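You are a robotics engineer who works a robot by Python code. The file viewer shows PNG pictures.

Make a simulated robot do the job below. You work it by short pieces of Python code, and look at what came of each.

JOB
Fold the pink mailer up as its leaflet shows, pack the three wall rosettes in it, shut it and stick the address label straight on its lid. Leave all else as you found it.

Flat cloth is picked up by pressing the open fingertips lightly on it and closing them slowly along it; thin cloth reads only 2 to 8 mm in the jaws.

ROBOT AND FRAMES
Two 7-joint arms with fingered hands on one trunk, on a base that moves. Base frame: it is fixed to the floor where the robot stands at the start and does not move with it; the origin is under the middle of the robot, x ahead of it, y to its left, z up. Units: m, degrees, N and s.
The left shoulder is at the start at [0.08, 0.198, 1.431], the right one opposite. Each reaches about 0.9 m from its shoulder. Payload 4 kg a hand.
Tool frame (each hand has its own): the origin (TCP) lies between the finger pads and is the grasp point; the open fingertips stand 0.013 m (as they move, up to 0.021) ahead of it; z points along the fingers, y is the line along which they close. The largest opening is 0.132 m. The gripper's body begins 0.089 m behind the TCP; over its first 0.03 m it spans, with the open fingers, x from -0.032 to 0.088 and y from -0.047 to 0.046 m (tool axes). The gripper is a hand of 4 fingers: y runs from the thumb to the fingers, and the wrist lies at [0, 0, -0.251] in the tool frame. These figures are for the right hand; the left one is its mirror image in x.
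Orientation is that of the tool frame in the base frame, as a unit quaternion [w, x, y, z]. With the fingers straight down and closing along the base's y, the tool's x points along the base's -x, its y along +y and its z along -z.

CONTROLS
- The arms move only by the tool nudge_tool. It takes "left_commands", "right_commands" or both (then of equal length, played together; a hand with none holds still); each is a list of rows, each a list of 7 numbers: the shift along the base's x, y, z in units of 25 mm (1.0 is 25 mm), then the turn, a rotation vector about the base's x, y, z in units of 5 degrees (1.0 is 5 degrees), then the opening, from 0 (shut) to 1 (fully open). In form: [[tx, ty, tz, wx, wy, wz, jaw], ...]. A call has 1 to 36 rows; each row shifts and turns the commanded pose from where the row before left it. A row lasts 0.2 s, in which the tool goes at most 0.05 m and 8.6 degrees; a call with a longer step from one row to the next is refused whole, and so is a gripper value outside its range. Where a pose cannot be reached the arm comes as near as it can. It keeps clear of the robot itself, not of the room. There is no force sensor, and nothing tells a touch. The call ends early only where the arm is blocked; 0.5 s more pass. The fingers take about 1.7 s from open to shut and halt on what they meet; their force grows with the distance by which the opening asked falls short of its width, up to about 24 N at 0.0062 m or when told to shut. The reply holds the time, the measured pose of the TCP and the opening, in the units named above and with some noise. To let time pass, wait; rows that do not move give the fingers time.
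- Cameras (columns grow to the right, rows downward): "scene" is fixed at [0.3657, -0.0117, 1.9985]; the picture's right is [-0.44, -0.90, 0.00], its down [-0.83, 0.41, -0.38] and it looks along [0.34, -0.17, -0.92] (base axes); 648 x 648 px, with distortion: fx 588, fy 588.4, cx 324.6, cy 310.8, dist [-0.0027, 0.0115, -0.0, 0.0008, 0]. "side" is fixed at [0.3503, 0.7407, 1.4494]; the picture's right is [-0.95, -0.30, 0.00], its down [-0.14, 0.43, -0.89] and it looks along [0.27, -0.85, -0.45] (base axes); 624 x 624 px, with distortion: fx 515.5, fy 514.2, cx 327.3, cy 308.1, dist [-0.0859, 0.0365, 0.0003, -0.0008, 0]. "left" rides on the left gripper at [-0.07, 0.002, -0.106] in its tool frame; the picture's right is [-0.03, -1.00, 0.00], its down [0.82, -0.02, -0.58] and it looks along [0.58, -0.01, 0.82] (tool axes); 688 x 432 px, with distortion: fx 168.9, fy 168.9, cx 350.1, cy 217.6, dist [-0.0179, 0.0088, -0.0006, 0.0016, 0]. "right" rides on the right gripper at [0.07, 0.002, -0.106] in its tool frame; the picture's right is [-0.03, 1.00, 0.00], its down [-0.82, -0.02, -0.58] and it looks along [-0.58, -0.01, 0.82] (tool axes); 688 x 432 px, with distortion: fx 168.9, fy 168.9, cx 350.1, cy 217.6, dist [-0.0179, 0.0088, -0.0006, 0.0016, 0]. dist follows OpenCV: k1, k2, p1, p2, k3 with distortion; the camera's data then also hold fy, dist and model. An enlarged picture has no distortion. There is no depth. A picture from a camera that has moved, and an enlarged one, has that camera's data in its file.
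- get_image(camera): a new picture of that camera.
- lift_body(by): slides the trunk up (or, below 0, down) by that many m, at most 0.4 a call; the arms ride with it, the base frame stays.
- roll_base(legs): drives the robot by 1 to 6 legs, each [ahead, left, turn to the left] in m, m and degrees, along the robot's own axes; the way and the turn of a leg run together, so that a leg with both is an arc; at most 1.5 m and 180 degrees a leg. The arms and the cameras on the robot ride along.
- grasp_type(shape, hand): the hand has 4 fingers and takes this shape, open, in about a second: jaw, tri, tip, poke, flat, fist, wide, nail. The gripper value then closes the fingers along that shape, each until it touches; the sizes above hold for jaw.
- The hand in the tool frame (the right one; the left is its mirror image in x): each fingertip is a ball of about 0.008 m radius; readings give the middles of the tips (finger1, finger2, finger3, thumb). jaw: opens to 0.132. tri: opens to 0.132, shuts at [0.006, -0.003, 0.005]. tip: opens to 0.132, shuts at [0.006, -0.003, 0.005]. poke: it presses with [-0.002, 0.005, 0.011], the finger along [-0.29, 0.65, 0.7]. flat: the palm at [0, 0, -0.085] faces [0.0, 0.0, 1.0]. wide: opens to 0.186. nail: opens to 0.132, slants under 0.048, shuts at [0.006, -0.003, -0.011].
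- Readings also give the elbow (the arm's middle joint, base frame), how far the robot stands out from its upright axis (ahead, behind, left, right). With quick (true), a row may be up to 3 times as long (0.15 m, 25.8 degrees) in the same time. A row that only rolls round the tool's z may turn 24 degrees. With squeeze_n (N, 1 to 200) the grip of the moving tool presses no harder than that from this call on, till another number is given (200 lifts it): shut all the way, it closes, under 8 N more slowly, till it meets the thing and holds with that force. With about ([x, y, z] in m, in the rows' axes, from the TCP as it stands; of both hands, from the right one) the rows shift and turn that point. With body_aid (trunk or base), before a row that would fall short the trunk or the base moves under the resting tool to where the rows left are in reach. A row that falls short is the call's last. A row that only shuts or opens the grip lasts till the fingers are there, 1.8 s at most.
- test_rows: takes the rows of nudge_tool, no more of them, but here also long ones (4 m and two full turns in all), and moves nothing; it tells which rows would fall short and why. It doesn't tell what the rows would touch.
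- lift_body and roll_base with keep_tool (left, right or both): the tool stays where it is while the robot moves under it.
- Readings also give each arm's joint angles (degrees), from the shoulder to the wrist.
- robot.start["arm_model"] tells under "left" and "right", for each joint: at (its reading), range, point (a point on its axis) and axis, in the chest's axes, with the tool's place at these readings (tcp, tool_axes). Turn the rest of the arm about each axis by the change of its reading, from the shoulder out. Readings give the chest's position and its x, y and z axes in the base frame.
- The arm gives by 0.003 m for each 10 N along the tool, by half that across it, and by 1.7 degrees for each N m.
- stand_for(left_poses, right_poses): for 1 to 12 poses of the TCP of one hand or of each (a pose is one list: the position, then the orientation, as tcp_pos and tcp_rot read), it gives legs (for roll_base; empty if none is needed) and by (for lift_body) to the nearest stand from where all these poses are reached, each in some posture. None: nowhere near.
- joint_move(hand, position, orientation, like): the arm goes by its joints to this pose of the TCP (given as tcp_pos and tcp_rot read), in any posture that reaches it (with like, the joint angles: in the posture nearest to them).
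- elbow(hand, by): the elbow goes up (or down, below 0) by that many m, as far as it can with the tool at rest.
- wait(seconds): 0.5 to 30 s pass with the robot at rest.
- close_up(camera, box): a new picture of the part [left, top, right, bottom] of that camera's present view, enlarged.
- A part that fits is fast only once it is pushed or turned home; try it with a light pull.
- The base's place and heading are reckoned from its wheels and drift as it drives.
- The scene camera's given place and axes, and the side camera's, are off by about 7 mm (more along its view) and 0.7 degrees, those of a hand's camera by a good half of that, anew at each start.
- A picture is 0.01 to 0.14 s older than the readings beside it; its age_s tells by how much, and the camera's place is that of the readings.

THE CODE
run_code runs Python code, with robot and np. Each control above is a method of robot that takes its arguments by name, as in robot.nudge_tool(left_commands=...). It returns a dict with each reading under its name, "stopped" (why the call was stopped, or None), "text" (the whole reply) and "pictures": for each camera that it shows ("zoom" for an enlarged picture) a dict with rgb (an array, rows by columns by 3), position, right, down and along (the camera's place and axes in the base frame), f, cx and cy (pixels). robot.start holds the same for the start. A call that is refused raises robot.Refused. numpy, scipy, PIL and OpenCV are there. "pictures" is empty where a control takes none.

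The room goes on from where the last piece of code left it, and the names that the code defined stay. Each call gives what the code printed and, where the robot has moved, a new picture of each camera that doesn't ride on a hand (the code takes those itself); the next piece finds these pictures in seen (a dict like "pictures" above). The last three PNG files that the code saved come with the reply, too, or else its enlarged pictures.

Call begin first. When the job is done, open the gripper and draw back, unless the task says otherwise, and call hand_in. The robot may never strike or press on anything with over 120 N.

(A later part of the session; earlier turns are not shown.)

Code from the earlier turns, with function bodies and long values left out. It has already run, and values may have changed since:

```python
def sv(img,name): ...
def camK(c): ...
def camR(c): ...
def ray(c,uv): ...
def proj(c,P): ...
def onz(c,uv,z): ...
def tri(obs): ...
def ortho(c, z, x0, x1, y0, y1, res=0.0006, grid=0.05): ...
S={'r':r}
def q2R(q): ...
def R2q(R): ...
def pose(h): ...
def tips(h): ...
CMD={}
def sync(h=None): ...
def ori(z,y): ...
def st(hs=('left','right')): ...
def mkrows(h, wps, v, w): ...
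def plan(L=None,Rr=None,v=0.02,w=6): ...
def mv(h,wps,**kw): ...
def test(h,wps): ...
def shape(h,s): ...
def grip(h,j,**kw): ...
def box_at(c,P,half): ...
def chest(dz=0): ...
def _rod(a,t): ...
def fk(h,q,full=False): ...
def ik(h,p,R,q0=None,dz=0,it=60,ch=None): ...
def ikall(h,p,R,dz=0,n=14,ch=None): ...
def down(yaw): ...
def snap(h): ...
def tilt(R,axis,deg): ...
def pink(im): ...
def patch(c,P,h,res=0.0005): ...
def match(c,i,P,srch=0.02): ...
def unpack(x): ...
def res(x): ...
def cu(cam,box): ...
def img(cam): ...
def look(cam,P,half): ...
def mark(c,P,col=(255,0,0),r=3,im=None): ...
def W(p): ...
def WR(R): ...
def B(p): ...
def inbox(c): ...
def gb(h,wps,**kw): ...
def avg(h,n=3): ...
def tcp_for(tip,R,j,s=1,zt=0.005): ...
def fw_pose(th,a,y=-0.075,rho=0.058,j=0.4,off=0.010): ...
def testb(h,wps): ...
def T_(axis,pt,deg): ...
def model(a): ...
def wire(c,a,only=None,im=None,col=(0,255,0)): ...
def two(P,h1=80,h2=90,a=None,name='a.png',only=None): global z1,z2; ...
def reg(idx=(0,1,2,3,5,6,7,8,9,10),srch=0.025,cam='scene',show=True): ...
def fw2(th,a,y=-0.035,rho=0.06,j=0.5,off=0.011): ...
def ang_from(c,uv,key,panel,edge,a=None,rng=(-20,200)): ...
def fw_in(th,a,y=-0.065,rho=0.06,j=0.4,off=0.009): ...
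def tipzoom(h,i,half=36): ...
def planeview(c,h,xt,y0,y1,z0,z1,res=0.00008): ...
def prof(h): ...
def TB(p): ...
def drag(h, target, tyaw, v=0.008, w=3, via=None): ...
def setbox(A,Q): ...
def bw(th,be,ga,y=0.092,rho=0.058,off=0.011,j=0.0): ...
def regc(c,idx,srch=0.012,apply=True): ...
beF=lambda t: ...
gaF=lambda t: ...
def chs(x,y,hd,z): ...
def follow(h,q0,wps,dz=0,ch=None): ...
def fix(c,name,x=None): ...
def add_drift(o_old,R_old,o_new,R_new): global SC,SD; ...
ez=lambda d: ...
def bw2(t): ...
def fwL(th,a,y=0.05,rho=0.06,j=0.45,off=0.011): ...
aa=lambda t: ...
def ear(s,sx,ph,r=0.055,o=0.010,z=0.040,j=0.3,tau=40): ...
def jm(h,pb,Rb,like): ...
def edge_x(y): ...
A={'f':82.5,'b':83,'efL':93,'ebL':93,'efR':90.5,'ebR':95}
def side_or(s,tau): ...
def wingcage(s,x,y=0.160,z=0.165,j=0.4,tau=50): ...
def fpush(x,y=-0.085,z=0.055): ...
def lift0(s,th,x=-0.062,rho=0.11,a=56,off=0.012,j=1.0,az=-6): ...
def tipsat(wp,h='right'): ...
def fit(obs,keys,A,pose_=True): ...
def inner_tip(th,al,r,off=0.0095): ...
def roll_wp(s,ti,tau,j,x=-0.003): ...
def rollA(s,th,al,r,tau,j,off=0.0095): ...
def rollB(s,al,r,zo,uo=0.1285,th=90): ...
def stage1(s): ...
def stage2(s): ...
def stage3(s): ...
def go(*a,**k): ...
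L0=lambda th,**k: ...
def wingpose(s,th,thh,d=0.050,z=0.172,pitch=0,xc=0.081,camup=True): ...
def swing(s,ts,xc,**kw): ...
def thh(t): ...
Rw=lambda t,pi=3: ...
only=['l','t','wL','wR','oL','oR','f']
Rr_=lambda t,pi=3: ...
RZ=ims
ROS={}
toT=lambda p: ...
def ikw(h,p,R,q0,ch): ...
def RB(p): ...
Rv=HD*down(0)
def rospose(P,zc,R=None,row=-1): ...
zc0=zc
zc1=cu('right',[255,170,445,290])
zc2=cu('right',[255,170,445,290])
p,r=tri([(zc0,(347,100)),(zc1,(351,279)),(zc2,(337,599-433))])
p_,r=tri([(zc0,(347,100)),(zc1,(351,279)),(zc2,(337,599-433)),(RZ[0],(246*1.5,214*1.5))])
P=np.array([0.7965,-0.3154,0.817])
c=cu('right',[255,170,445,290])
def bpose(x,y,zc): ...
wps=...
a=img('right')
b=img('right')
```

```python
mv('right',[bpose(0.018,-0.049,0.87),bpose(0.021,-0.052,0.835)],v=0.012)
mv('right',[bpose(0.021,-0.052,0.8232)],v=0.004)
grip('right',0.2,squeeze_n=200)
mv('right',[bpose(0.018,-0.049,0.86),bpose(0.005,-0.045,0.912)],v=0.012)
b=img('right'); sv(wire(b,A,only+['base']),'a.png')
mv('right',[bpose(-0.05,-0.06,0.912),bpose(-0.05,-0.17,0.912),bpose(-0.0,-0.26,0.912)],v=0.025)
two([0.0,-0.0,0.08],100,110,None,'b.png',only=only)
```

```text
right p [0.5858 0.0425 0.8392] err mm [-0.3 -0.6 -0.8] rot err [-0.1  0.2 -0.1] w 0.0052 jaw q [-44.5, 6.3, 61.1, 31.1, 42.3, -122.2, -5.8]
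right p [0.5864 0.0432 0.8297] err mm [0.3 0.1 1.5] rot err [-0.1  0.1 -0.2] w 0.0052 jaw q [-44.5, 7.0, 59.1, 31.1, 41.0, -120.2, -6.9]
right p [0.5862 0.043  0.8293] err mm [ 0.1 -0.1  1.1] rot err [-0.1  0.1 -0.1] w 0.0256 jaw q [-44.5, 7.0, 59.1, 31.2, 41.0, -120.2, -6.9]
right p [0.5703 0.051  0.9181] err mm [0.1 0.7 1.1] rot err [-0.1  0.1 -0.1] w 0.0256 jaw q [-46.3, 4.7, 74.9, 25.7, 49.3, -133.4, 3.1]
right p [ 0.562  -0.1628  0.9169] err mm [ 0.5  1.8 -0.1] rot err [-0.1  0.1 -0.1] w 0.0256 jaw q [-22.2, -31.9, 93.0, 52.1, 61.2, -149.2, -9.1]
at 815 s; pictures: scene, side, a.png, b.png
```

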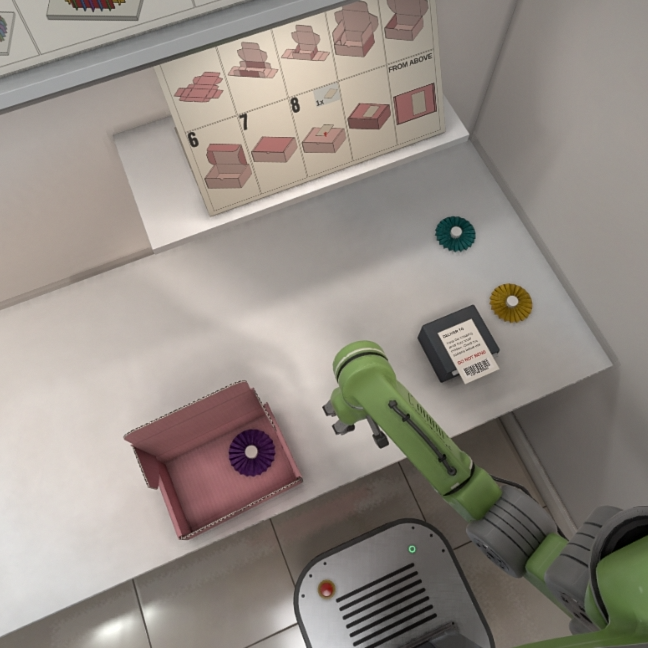

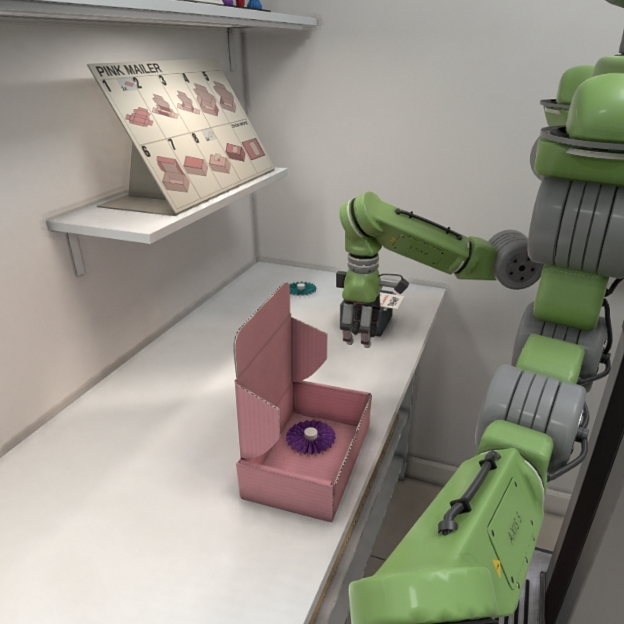

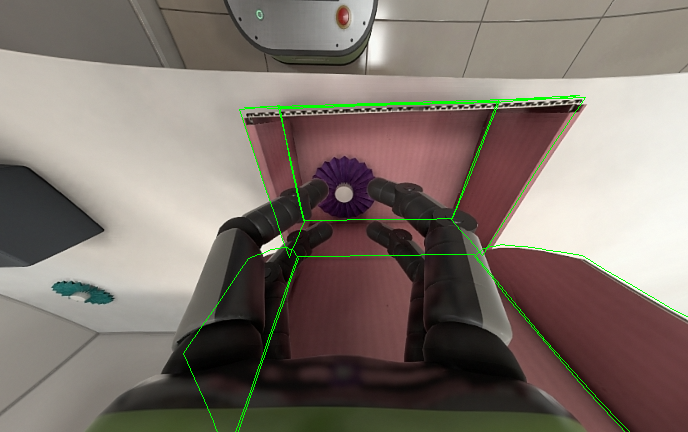

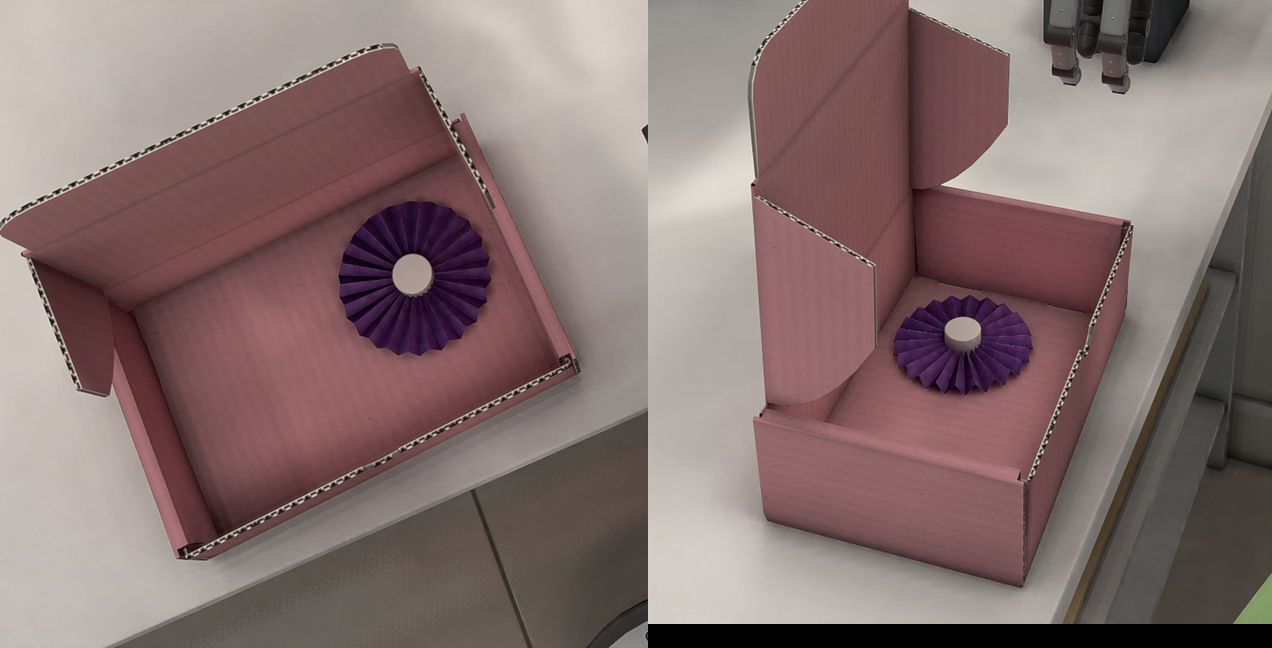

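```python
mv('right',[(np.array([0.76,-0.25,0.90]),Rv,0.3)],v=0.03)
S['r']=robot.roll_base(legs=[[0.0,-0.27,0]]); sync(); print(S['r']['stopped'],S['r']['robot x, y, heading'],S['r']['stands out'],S['r']['chest position']); st()
print(test('right',[(rospose(ROS['teal'],0.86),Rv,None),(rospose(ROS['teal'],0.818),Rv,None)]))
```

```text
right p [ 0.7598 -0.2486  0.8994] err mm [-0.2  1.4 -0.6] rot err [ 0.1  0.2 -0.1] w 0.0387 jaw q [-7.0, 25.4, 49.7, 29.1, 48.0, -131.4, -35.1]
None [0.1231, -0.3586, -4.0] [0.686, 0.275, 0.719, 0.275] [0.126, -0.3587, 1.274]
left p [0.3402 0.2885 0.9187] err mm [0. 0. 0.] rot err [0. 0. 0.] w 0.0265 jaw q [79.3, -0.8, 79.1, 30.4, 53.4, -139.5, -50.9]
right p [ 0.7395 -0.5321  0.901 ] err mm [0. 0. 0.] rot err [0. 0. 0.] w 0.0387 jaw q [-7.1, 25.2, 49.7, 29.4, 47.8, -131.1, -35.2]
right hand would fall short: row 1, 2 (row 1: the arm is stretched; short by 0.007 m and 0.0 degrees; the last pose is in reach with the trunk moved by -0.1 m; with body_aid the robot looks for a place from which the rows are in reach)
right fingertips at the last pose, as now bent (base frame): [[0.809, -0.543, 0.817], [0.845, -0.545, 0.818], [0.842, -0.601, 0.817], [0.805, -0.599, 0.817]]
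at 820 s; pictures: scene, side
```

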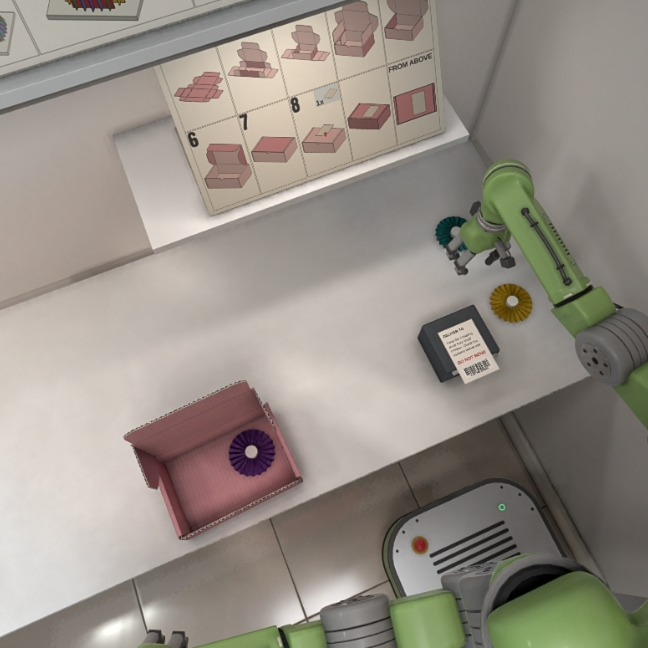

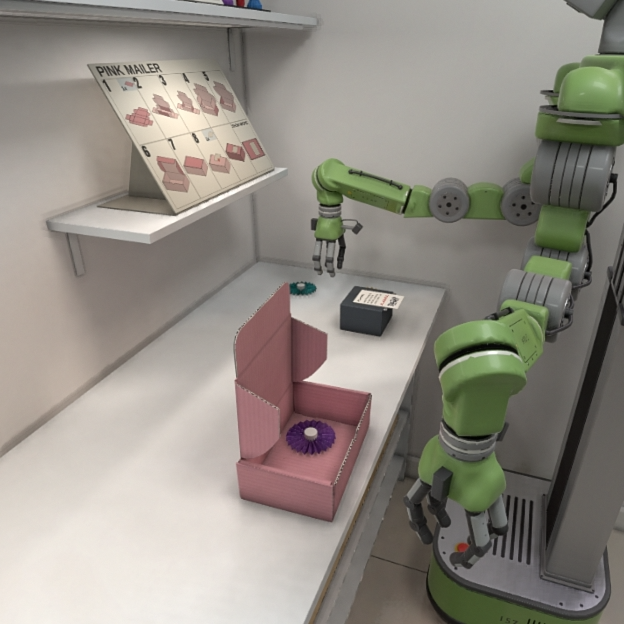

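```python
z1=cu('scene',[420,100,560,240]); z2=cu('side',[250,130,370,250])
sv(np.hstack([z1['rgb'][:624],z2['rgb']]),'a.png')
q,e,pts=ik('right',*pose('right')[:2]); print(pts.round(3))
```

```text
[[ 0.191 -0.561  1.374]
 [ 0.191 -0.561  1.274]
 [ 0.264 -0.558  1.123]
 [ 0.435 -0.549  1.114]
 [ 0.538 -0.543  1.102]
 [ 0.739 -0.533  1.152]
 [ 0.739 -0.532  1.082]]
at 820 s; pictures: a.png
```

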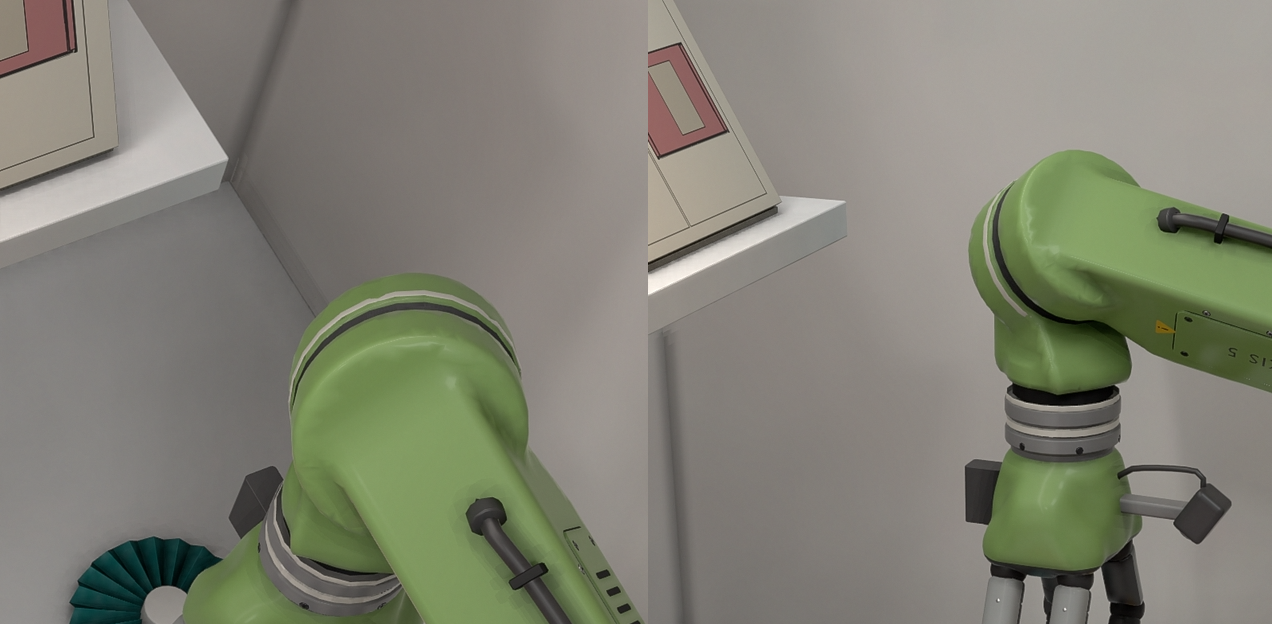

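```python
print('shelf top corner',tri([(z1,(228,161)),(z2,(846-648,201))]),'bottom',tri([(z1,(220,188)),(z2,(846-648,237))]))
wc=np.array([0.739,-0.533,1.152])
for uv in [(969-648,240),(1075-648,150),(1010-648,182),(985-648,205)]:
    o,v=ray(z2,uv); t=(wc[1]-o[1])/v[1]; print(uv,(o+t*v-wc).round(3))
for uv in [(290,390),(410,273),(528,420),(330,305)]:
    print(uv,(onz(z1,uv,1.145)-wc).round(3))
```

```text
shelf top corner (array([ 0.8499, -0.5191,  1.1687]), [0.0004, 0.0004]) bottom (array([ 0.8516, -0.5215,  1.1501]), [0.0004, 0.0004])
(321, 240) [ 0.05   0.    -0.002]
(427, 150) [-0.006  0.     0.045]
(362, 182) [0.028 0.    0.028]
(337, 205) [0.041 0.    0.016]
(290, 390) [ 0.028  0.033 -0.007]
(410, 273) [ 0.051 -0.034 -0.007]
(528, 420) [-0.022 -0.036 -0.007]
(330, 305) [ 0.053  0.    -0.007]
at 820 s; pictures: none, as the robot has not moved
```

```python
mv('right',[(np.array([0.745,-0.566,0.90]),Rv,0.3)],v=0.02)
S['r']=robot.lift_body(by=-0.055); sync(); 
mv('right',[(np.array([0.745,-0.566,0.865]),Rv,0.3)],v=0.02)
S['r']=robot.lift_body(by=-0.025); sync()
S['r']=robot.roll_base(legs=[[0.015,0,0]]); sync(); print(S['r']['stopped'],S['r']['robot x, y, heading'],S['r']['chest position']); st()
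print(test('right',[(rospose(ROS['teal'],0.832),Rv,None),(rospose(ROS['teal'],0.817),Rv,None)]))
zc=cu('right',[255,190,445,310]); sv(mark(zc,[ROS['teal']+[0,0,0.004]]),'a.png')
```

```text
right p [ 0.7457 -0.5668  0.9015] err mm [ 0.7 -0.8  1.5] rot err [ 0.1 -0.  -0.1] w 0.0387 jaw q [-3.6, 27.1, 47.7, 29.0, 47.4, -130.6, -39.6]
right p [ 0.7462 -0.567   0.8648] err mm [ 1.2 -1.  -0.2] rot err [-0.1 -0.1 -0.1] w 0.0387 jaw q [-3.6, 27.5, 50.1, 28.0, 49.3, -133.4, -37.7]
None [0.1429, -0.3613, -4.1] [0.1439, -0.3599, 1.195]
left p [0.3556 0.2859 0.8381] err mm [0. 0. 0.] rot err [0. 0. 0.] w 0.0265 jaw q [79.2, -0.8, 78.6, 31.0, 53.5, -139.7, -50.7]
right p [ 0.763  -0.5663  0.8382] err mm [0. 0. 0.] rot err [0. 0. 0.] w 0.0387 jaw q [-3.6, 27.9, 49.5, 28.0, 49.2, -133.3, -37.8]
every row is in reach
right fingertips at the last pose, as now bent (base frame): [[0.808, -0.543, 0.817], [0.843, -0.545, 0.818], [0.84, -0.601, 0.817], [0.803, -0.599, 0.817]]
at 825 s; pictures: scene, side, a.png
```

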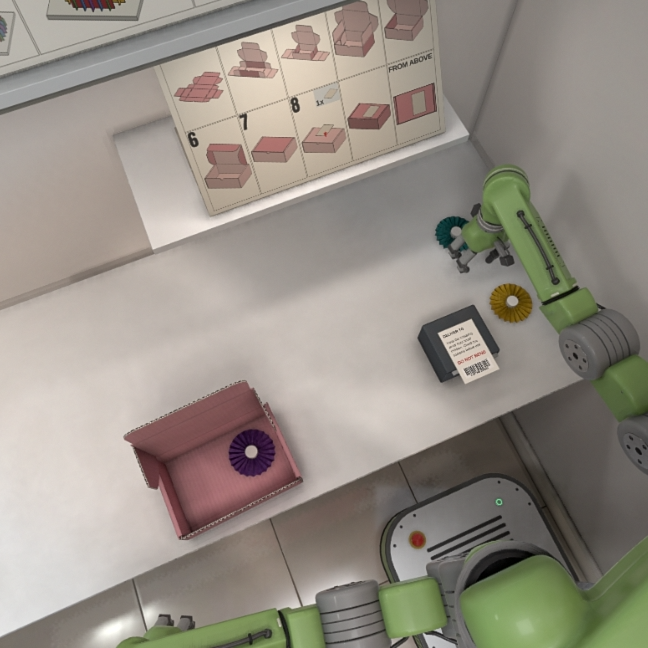

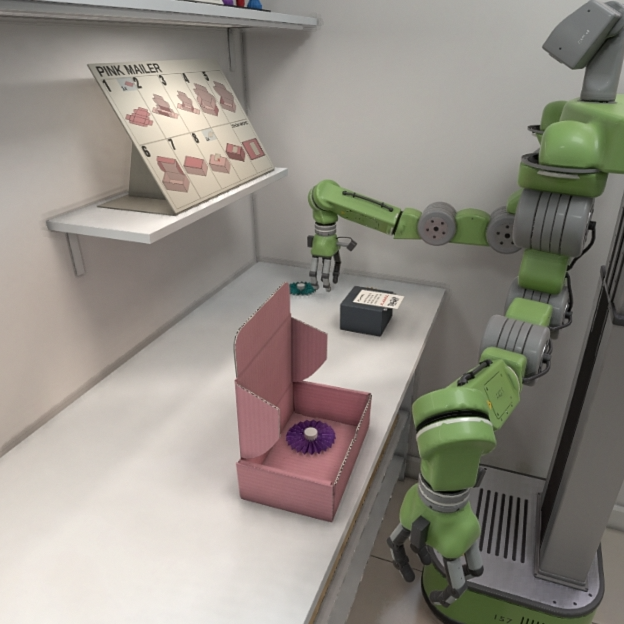

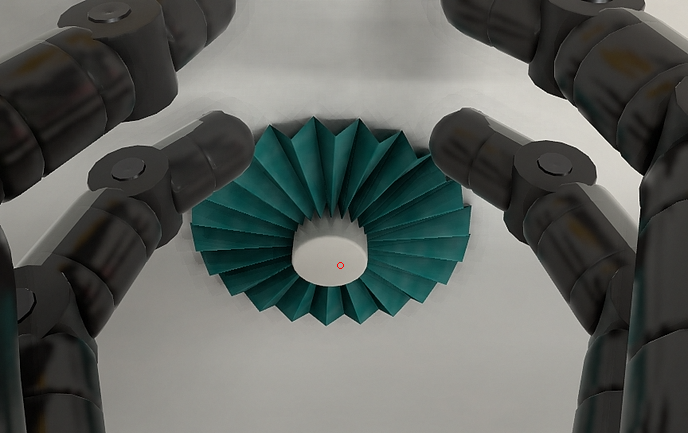

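```python
P=onz(zc,(329,262),0.817); print(P)
mv('right',[(rospose(P,0.831),Rv,0.28)],v=0.01)
zc2=cu('right',[255,170,445,290]); sv(mark(zc2,[P]),'a.png')
z2=cu('side',[250,150,370,270]); sv(z2['rgb'],'b.png')
```

```text
[ 0.8416 -0.5762  0.817 ]
right p [ 0.8219 -0.5771  0.8366] err mm [-1.8 -2.   0.6] rot err [-0.1  0.1 -0.1] w 0.0369 jaw q [-2.7, 53.9, 22.3, 20.0, 40.1, -118.5, -47.8]
at 827 s; pictures: scene, side, a.png, b.png
```

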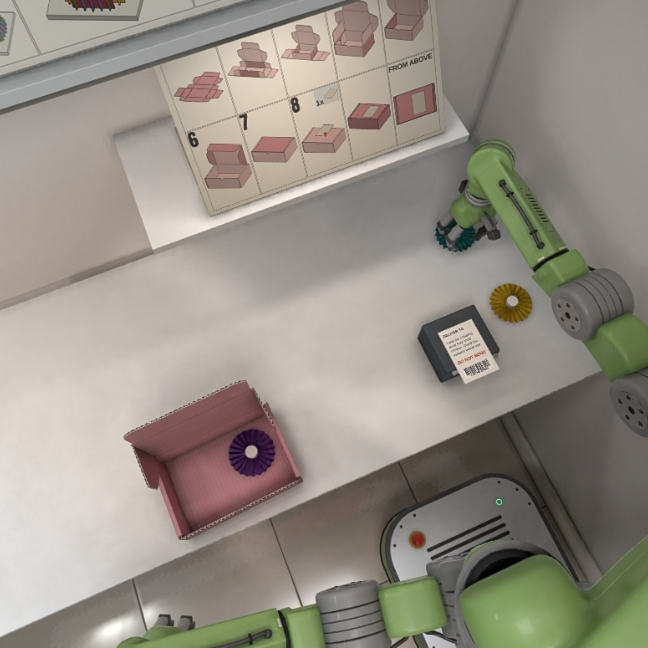

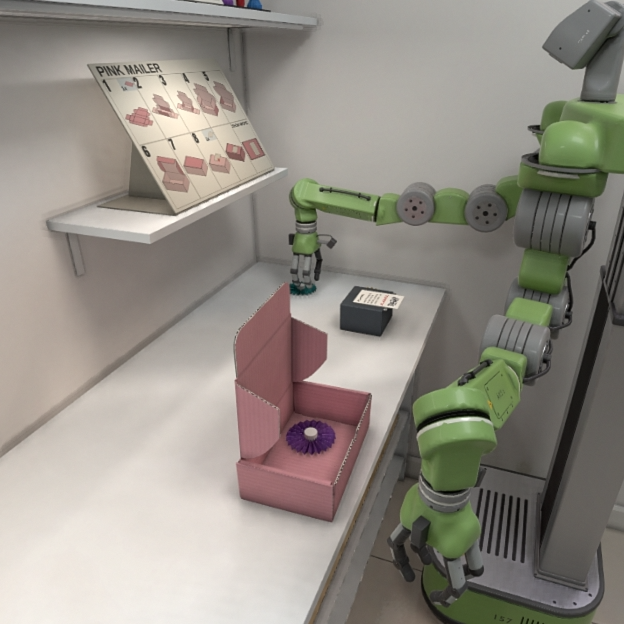

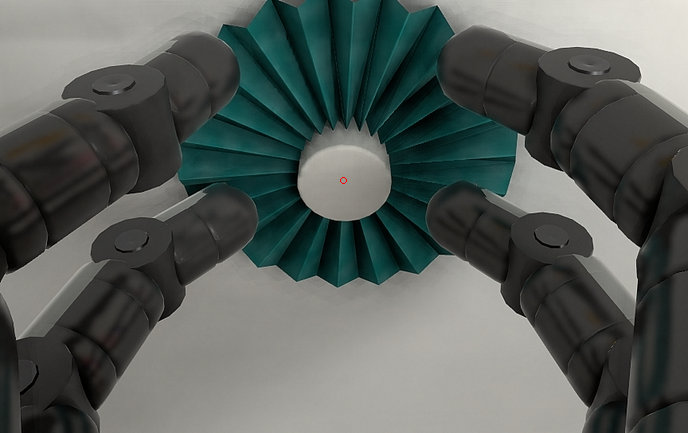

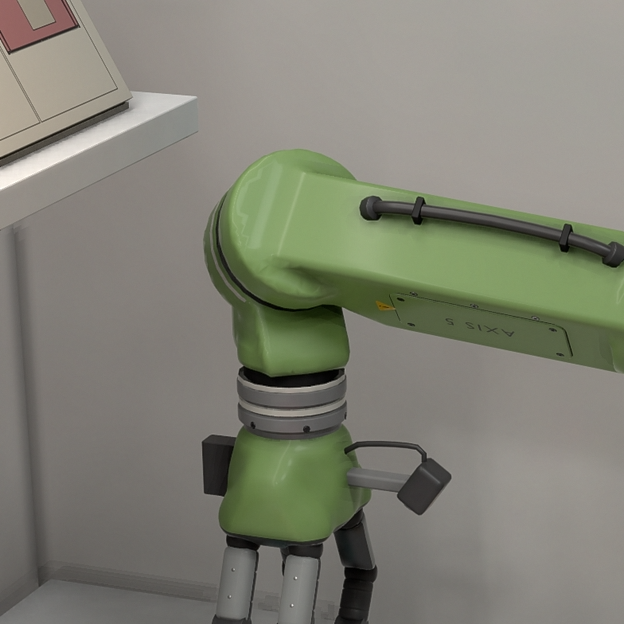

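```python
P=onz(zc2,(345,184),0.817); print(P)
P=P+[0.001,0.0005,0]
mv('right',[(rospose(P,0.8165),Rv,0.27)],v=0.004)
grip('right',0.0,squeeze_n=5); print(S['r']['right_fingertips'])
b=cu('right',[255,170,445,290])
mv('right',[(rospose(P,0.830),Rv,None)],v=0.005)
mv('right',[(rospose(P+[-0.03,0,0],0.832),Rv,None)],v=0.008); print(S['r']['right_fingertips'])
c=cu('right',[255,170,445,290])
sv(np.hstack([b['rgb'],c['rgb']]),'a.png')
```

```text
[ 0.8427 -0.576   0.817 ]
right p [ 0.8244 -0.5763  0.8224] err mm [-1.4 -1.9  0.9] rot err [-0.1  0.  -0.1] w 0.0352 jaw q [-2.8, 55.6, 18.5, 20.0, 38.2, -115.1, -49.5]
right p [ 0.8243 -0.5763  0.8227] err mm [-1.5 -1.9  1.2] rot err [-0.2 -0.1  0.1] w 0.0053 jaw q [-2.8, 55.6, 18.5, 20.0, 38.2, -115.1, -49.5]
[[0.0182, 0.0055, 0.0046], [-0.0175, 0.0182, 0.0042], [-0.0183, -0.0162, 0.0046], [0.0197, -0.0074, 0.0049]]
right p [ 0.8236 -0.5764  0.835 ] err mm [-2.2 -2.   0. ] rot err [-0.2 -0.1  0.1] w 0.0042 jaw q [-2.8, 54.9, 21.2, 19.7, 39.4, -117.5, -48.2]
right p [ 0.7947 -0.5757  0.8384] err mm [-1.1 -1.3  1.4] rot err [-0.2 -0.2  0.1] w 0.0042 jaw q [-2.8, 40.1, 37.8, 23.4, 44.4, -126.0, -43.3]
[[0.0182, 0.0055, 0.0046], [-0.0186, 0.0135, 0.0038], [-0.0182, -0.0131, 0.0045], [0.0197, -0.0074, 0.0049]]
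at 832 s; pictures: scene, side, a.png
```

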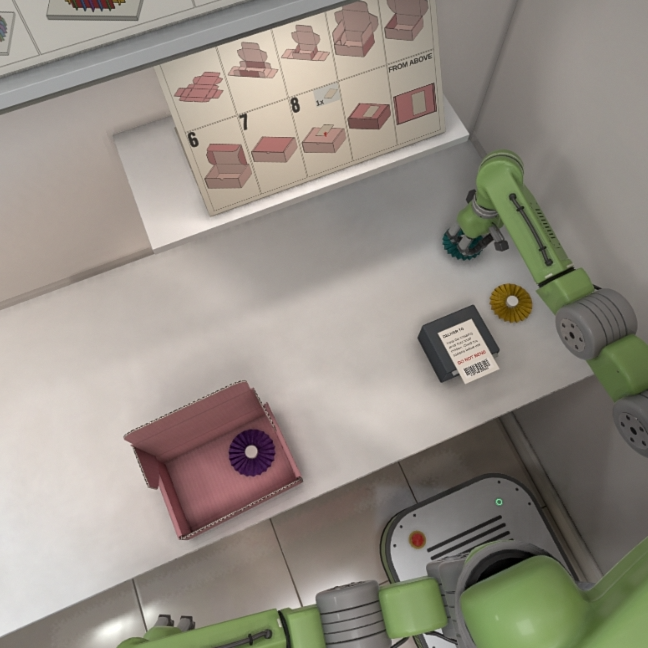

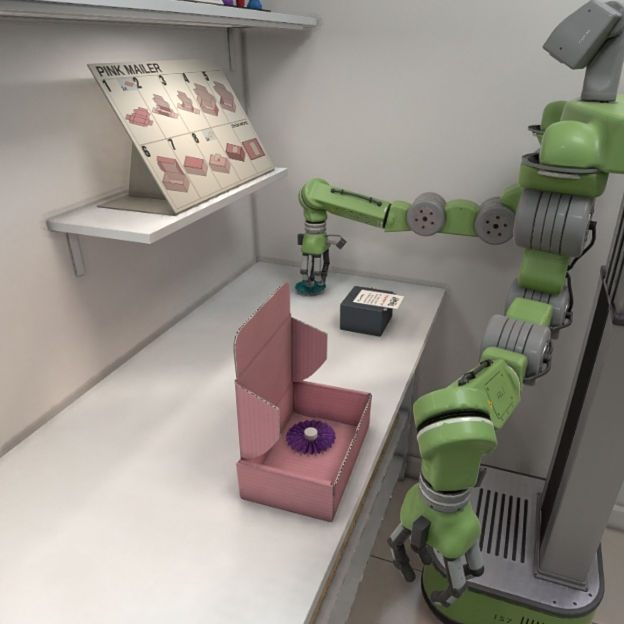

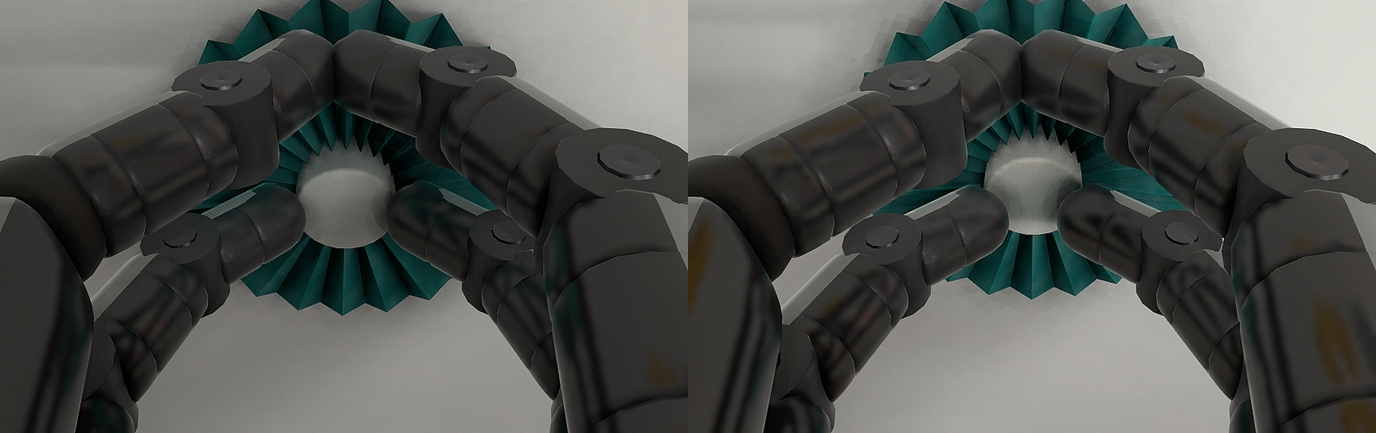

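```python
mv('right',[(np.array([0.765,-0.572,0.838]),Rv,None)],v=0.008)
S['r']=robot.lift_body(by=0.08,keep_tool='right'); sync()
mv('right',[(np.array([0.765,-0.572,0.85]),Rv,None)],v=0.008)
print(S['r']['right_fingertips'])
S['r']=robot.roll_base(legs=[[-0.012,0.35,0]]); sync(); print(S['r']['stopped'],S['r']['robot x, y, heading'],S['r']['chest position']); st()
print(S['r']['right_fingertips'], CMD['right'][2])
sv(img('right')['rgb'],'a.png')
```

```text
right p [ 0.7631 -0.5723  0.8398] err mm [-1.9 -0.3  1.8] rot err [-0.2 -0.2  0.1] w 0.0042 jaw q [-3.0, 28.2, 50.1, 26.5, 48.2, -132.0, -39.2]
right p [ 0.7641 -0.5724  0.8505] err mm [-0.9 -0.4  0.5] rot err [-0.2 -0.1  0.1] w 0.0042 jaw q [-3.0, 28.0, 45.7, 26.6, 43.5, -124.6, -43.9]
[[0.0182, 0.0055, 0.0046], [-0.0186, 0.0135, 0.0038], [-0.0182, -0.0131, 0.0045], [0.0197, -0.0074, 0.0049]]
None [0.1516, -0.0034, -4.0] [0.1531, -0.0016, 1.2445]
left p [0.3662 0.6441 0.902 ] err mm [0. 0. 0.] rot err [0. 0. 0.] w 0.0265 jaw q [79.3, -0.4, 82.7, 26.8, 54.0, -140.2, -50.3]
right p [ 0.7771 -0.2162  0.8502] err mm [0. 0. 0.] rot err [0. 0. 0.] w 0.0042 jaw q [-3.0, 28.0, 45.7, 26.5, 43.8, -124.6, -43.9]
[[0.0182, 0.0055, 0.0046], [-0.0186, 0.0135, 0.0038], [-0.0182, -0.0131, 0.0045], [0.0197, -0.0074, 0.0049]] 0.0
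at 841 s; pictures: scene, side, a.png
```

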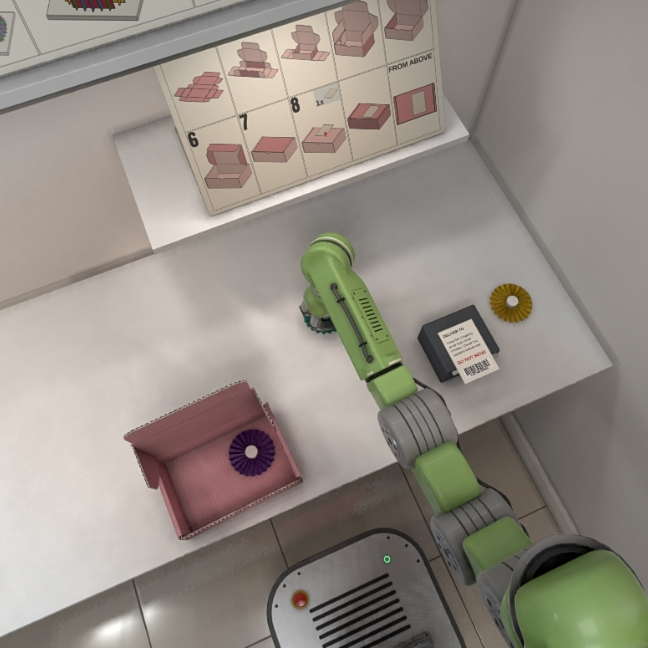

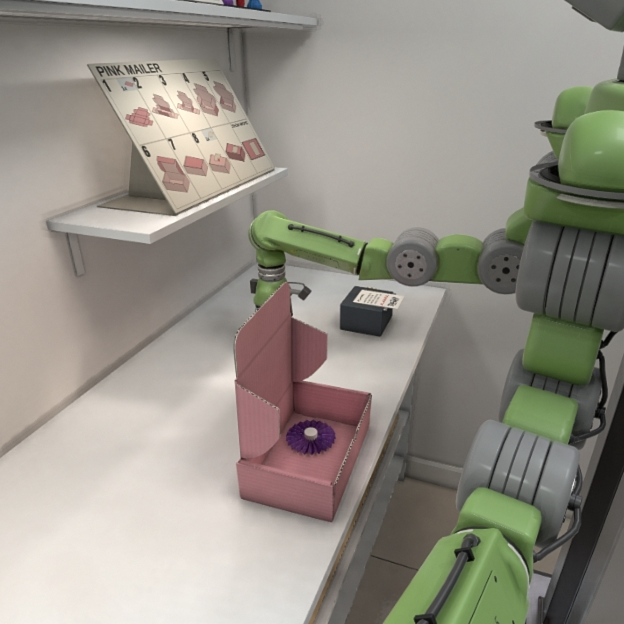

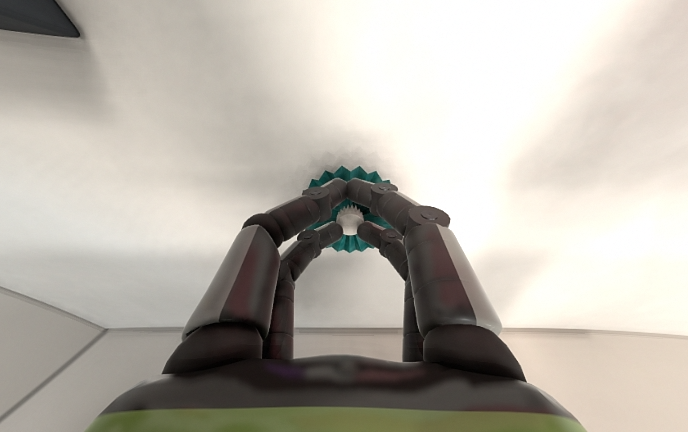

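```python
S['r']=robot.lift_body(by=0.05); sync()
wps=[(np.array([0.70,-0.17,0.917]),Rv,None),bpose(-0.02,-0.23,0.914),bpose(-0.05,-0.17,0.914),bpose(-0.05,-0.04,0.914),bpose(0.008,0.047,0.912)]
print(test('right',wps+[bpose(0.021,0.052,0.8232)]).split('\n')[0])
mv('right',wps,v=0.012); b=img('right')
sv(wire(b,A,only+['base']),'a.png')
two([0.0,0.03,0.08],100,110,A,'b.png',only=only)
```

```text
every row is in reach
right p [0.5752 0.1424 0.9162] err mm [ 0.5  0.1 -0.8] rot err [ 0.1  0.1 -0.2] w 0.0042 jaw q [-48.4, 8.0, 69.8, 29.7, 52.2, -137.2, 7.5]
at 852 s; pictures: scene, side, a.png, b.png
```

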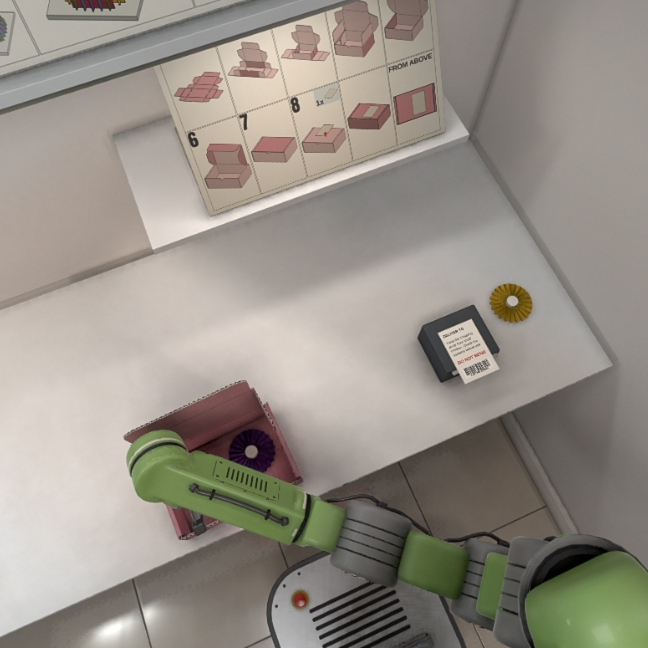

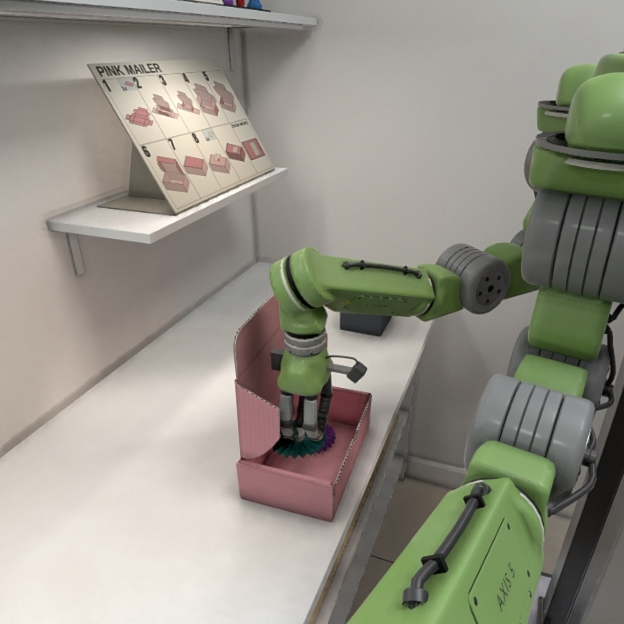

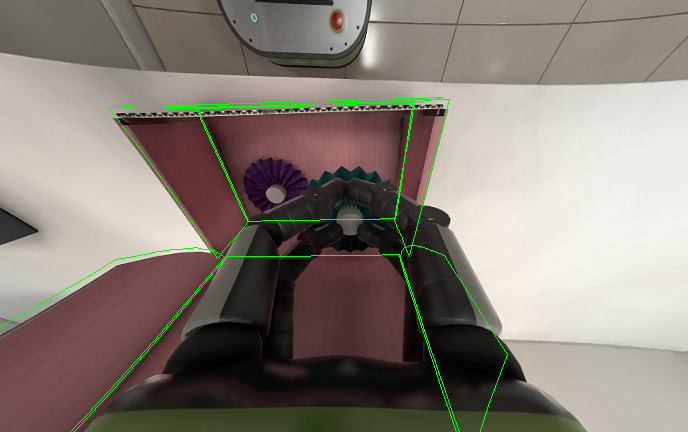

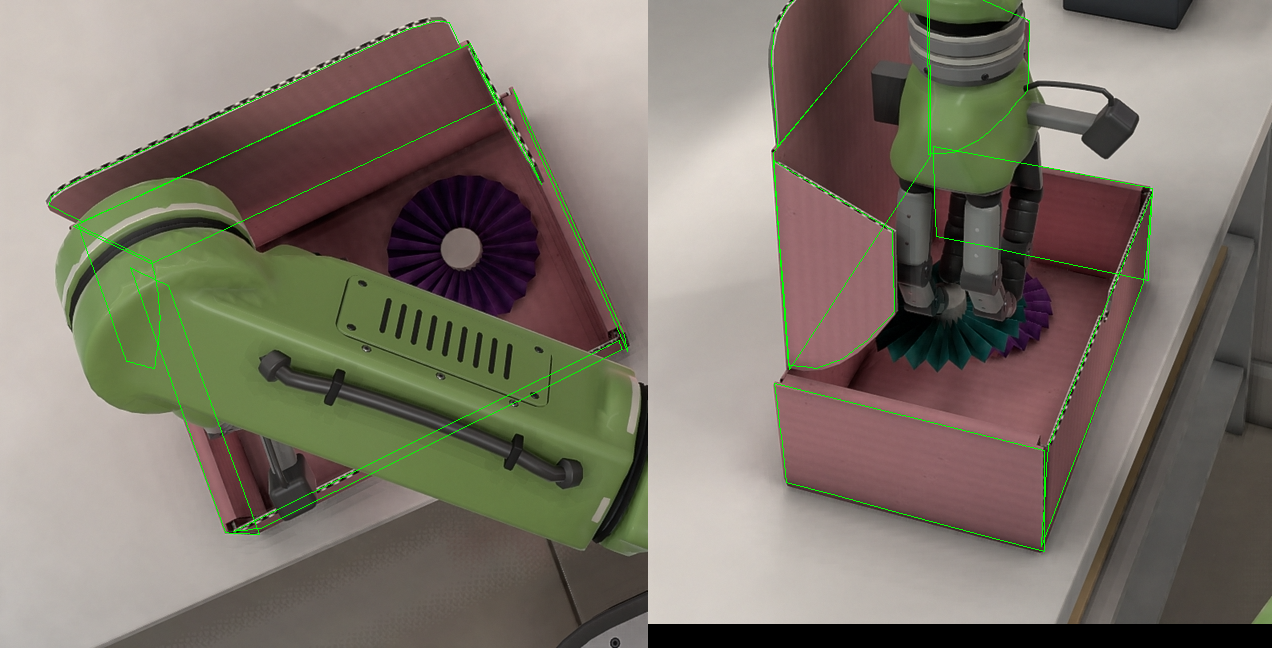

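```python
mv('right',[bpose(0.018,0.049,0.87),bpose(0.021,0.052,0.835)],v=0.012)
mv('right',[bpose(0.021,0.052,0.8240)],v=0.004)
grip('right',0.2,squeeze_n=200)
mv('right',[bpose(0.018,0.049,0.86),bpose(0.005,0.045,0.912)],v=0.012)
mv('right',[bpose(-0.05,-0.02,0.914),bpose(-0.05,-0.17,0.914),bpose(-0.0,-0.26,0.914),(np.array([0.76,-0.23,0.915]),Rv,0.3)],v=0.025)
two([0.0,-0.0,0.08],100,110,None,'b.png',only=only)
S['r']=robot.roll_base(legs=[[-0.02,-0.33,0]]); sync(); print(S['r']['stopped'],S['r']['robot x, y, heading'],S['r']['chest position']); st()
mv('right',[(np.array([0.72,-0.59,0.91]),Rv,0.3),(rospose(ROS['yellow']+[0,-0.003,0],0.90),Rv,0.3)],v=0.02)
c=img('right'); sv(mark(c,[ROS['yellow']+[0,0,0.004]]),'a.png')
```

```text
right p [0.5873 0.148  0.8379] err mm [-0.5  1.  -2.1] rot err [ 0.2  0.1 -0.2] w 0.0042 jaw q [-47.8, 12.1, 54.5, 32.2, 42.5, -122.2, -2.9]
right p [0.5878 0.1483 0.8284] err mm [-0.   1.3 -0.6] rot err [ 0.3 -0.  -0.2] w 0.0042 jaw q [-47.8, 12.0, 53.3, 32.5, 41.4, -120.6, -3.9]
right p [0.5858 0.1474 0.8274] err mm [-2.   0.4 -1.6] rot err [ 0.3  0.1 -0.2] w 0.0276 jaw q [-47.8, 12.0, 53.2, 32.5, 41.4, -120.4, -4.0]
right p [0.5695 0.1394 0.9142] err mm [-2.2 -0.9 -2.8] rot err [ 0.3 -0.  -0.2] w 0.0276 jaw q [-48.6, 6.0, 71.3, 29.1, 50.3, -134.6, 5.8]
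right p [ 0.7591 -0.2312  0.9165] err mm [-0.9 -1.2  1.5] rot err [0.  0.3 0.2] w 0.0398 jaw q [-1.5, 23.3, 52.1, 31.1, 50.9, -135.7, -38.6]
None [0.1053, -0.3384, -4.7] [0.1055, -0.3451, 1.2783]
left p [0.326  0.3005 0.9549] err mm [0. 0. 0.] rot err [0. 0. 0.] w 0.0265 jaw q [79.2, 0.4, 90.7, 15.9, 51.1, -136.3, -53.1]
right p [ 0.7077 -0.5763  0.9164] err mm [0. 0. 0.] rot err [0. 0. 0.] w 0.0402 jaw q [-1.5, 23.3, 52.0, 31.3, 50.7, -135.4, -38.7]
right p [ 0.6268 -0.5907  0.9038] err mm [ 2.3  2.3 -1.2] rot err [-0.3 -0.1 -0.3] w 0.0402 jaw q [1.0, -3.0, 71.5, 42.1, 55.7, -142.7, -36.0]
at 868 s; pictures: scene, side, b.png, a.png
```

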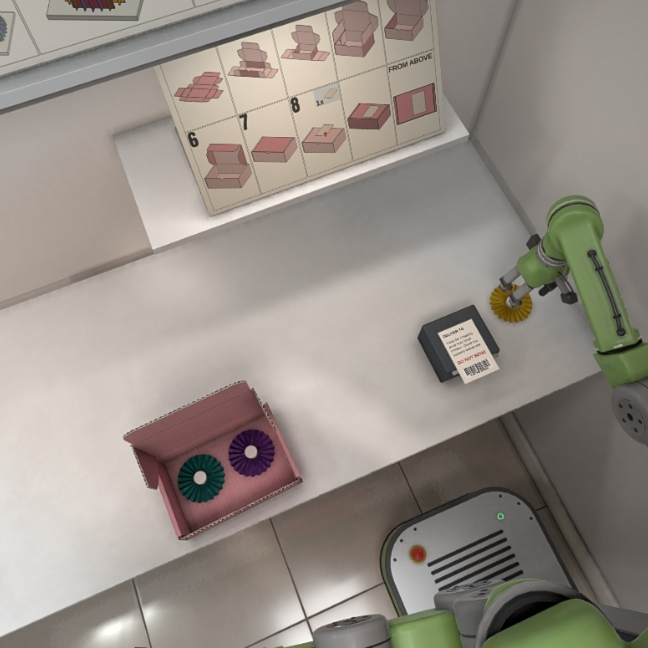

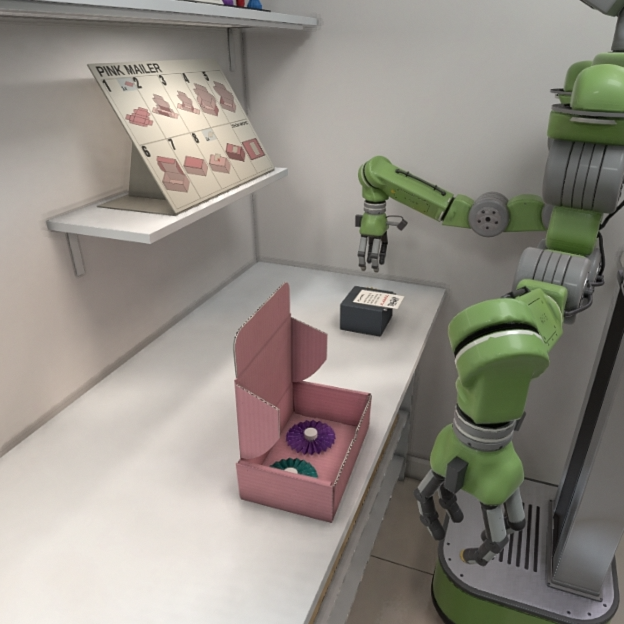

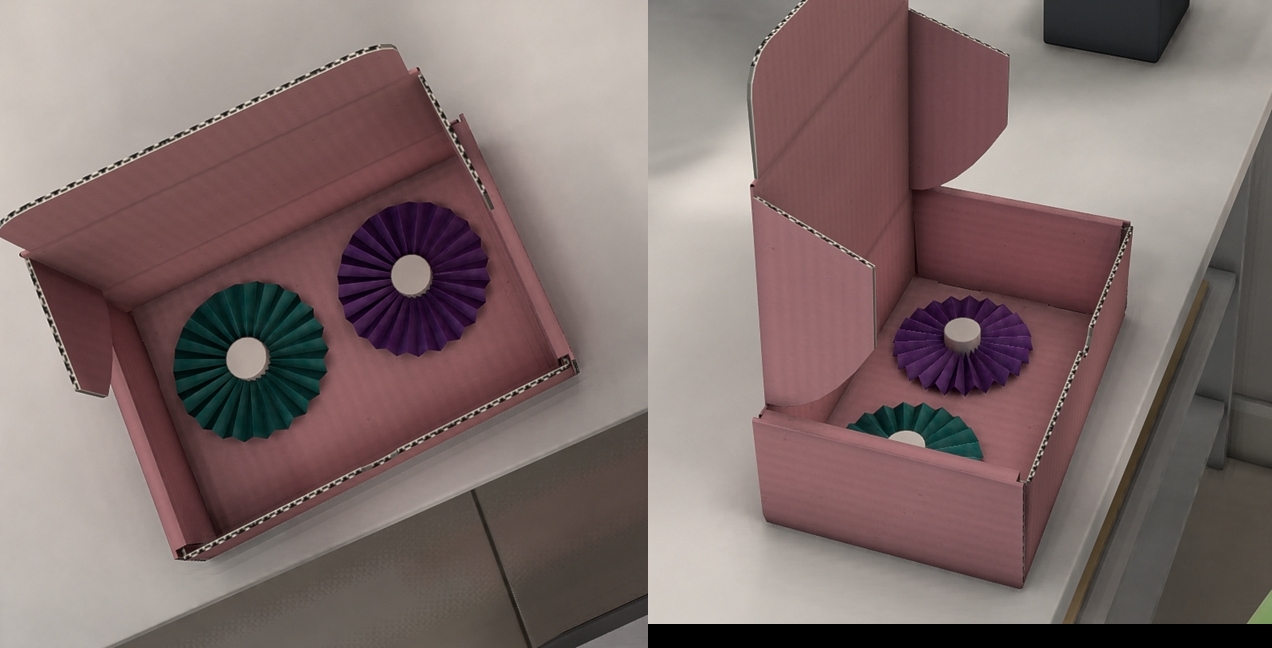

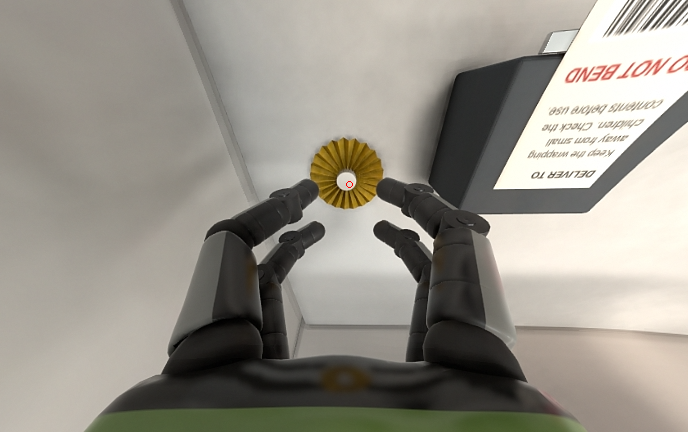

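```python
P=onz(c,(346,181),0.817); print(P, onz(c,(430,186),0.80), onz(c,(456,73),0.80))
mv('right',[(rospose(P,0.832),Rv,0.28)],v=0.012)
zc2=cu('right',[255,170,445,290]); sv(mark(zc2,[P]),'a.png')
```

```text
[ 0.6382 -0.595   0.817 ] [ 0.6613 -0.4858  0.8   ] [ 0.5464 -0.4828  0.8   ]
right p [ 0.6219 -0.5911  0.8361] err mm [ 1.6  2.8 -0.9] rot err [-0.3 -0.1 -0.3] w 0.0365 jaw q [1.0, -3.5, 60.5, 47.0, 47.0, -130.5, -44.7]
at 869 s; pictures: scene, side, a.png
```

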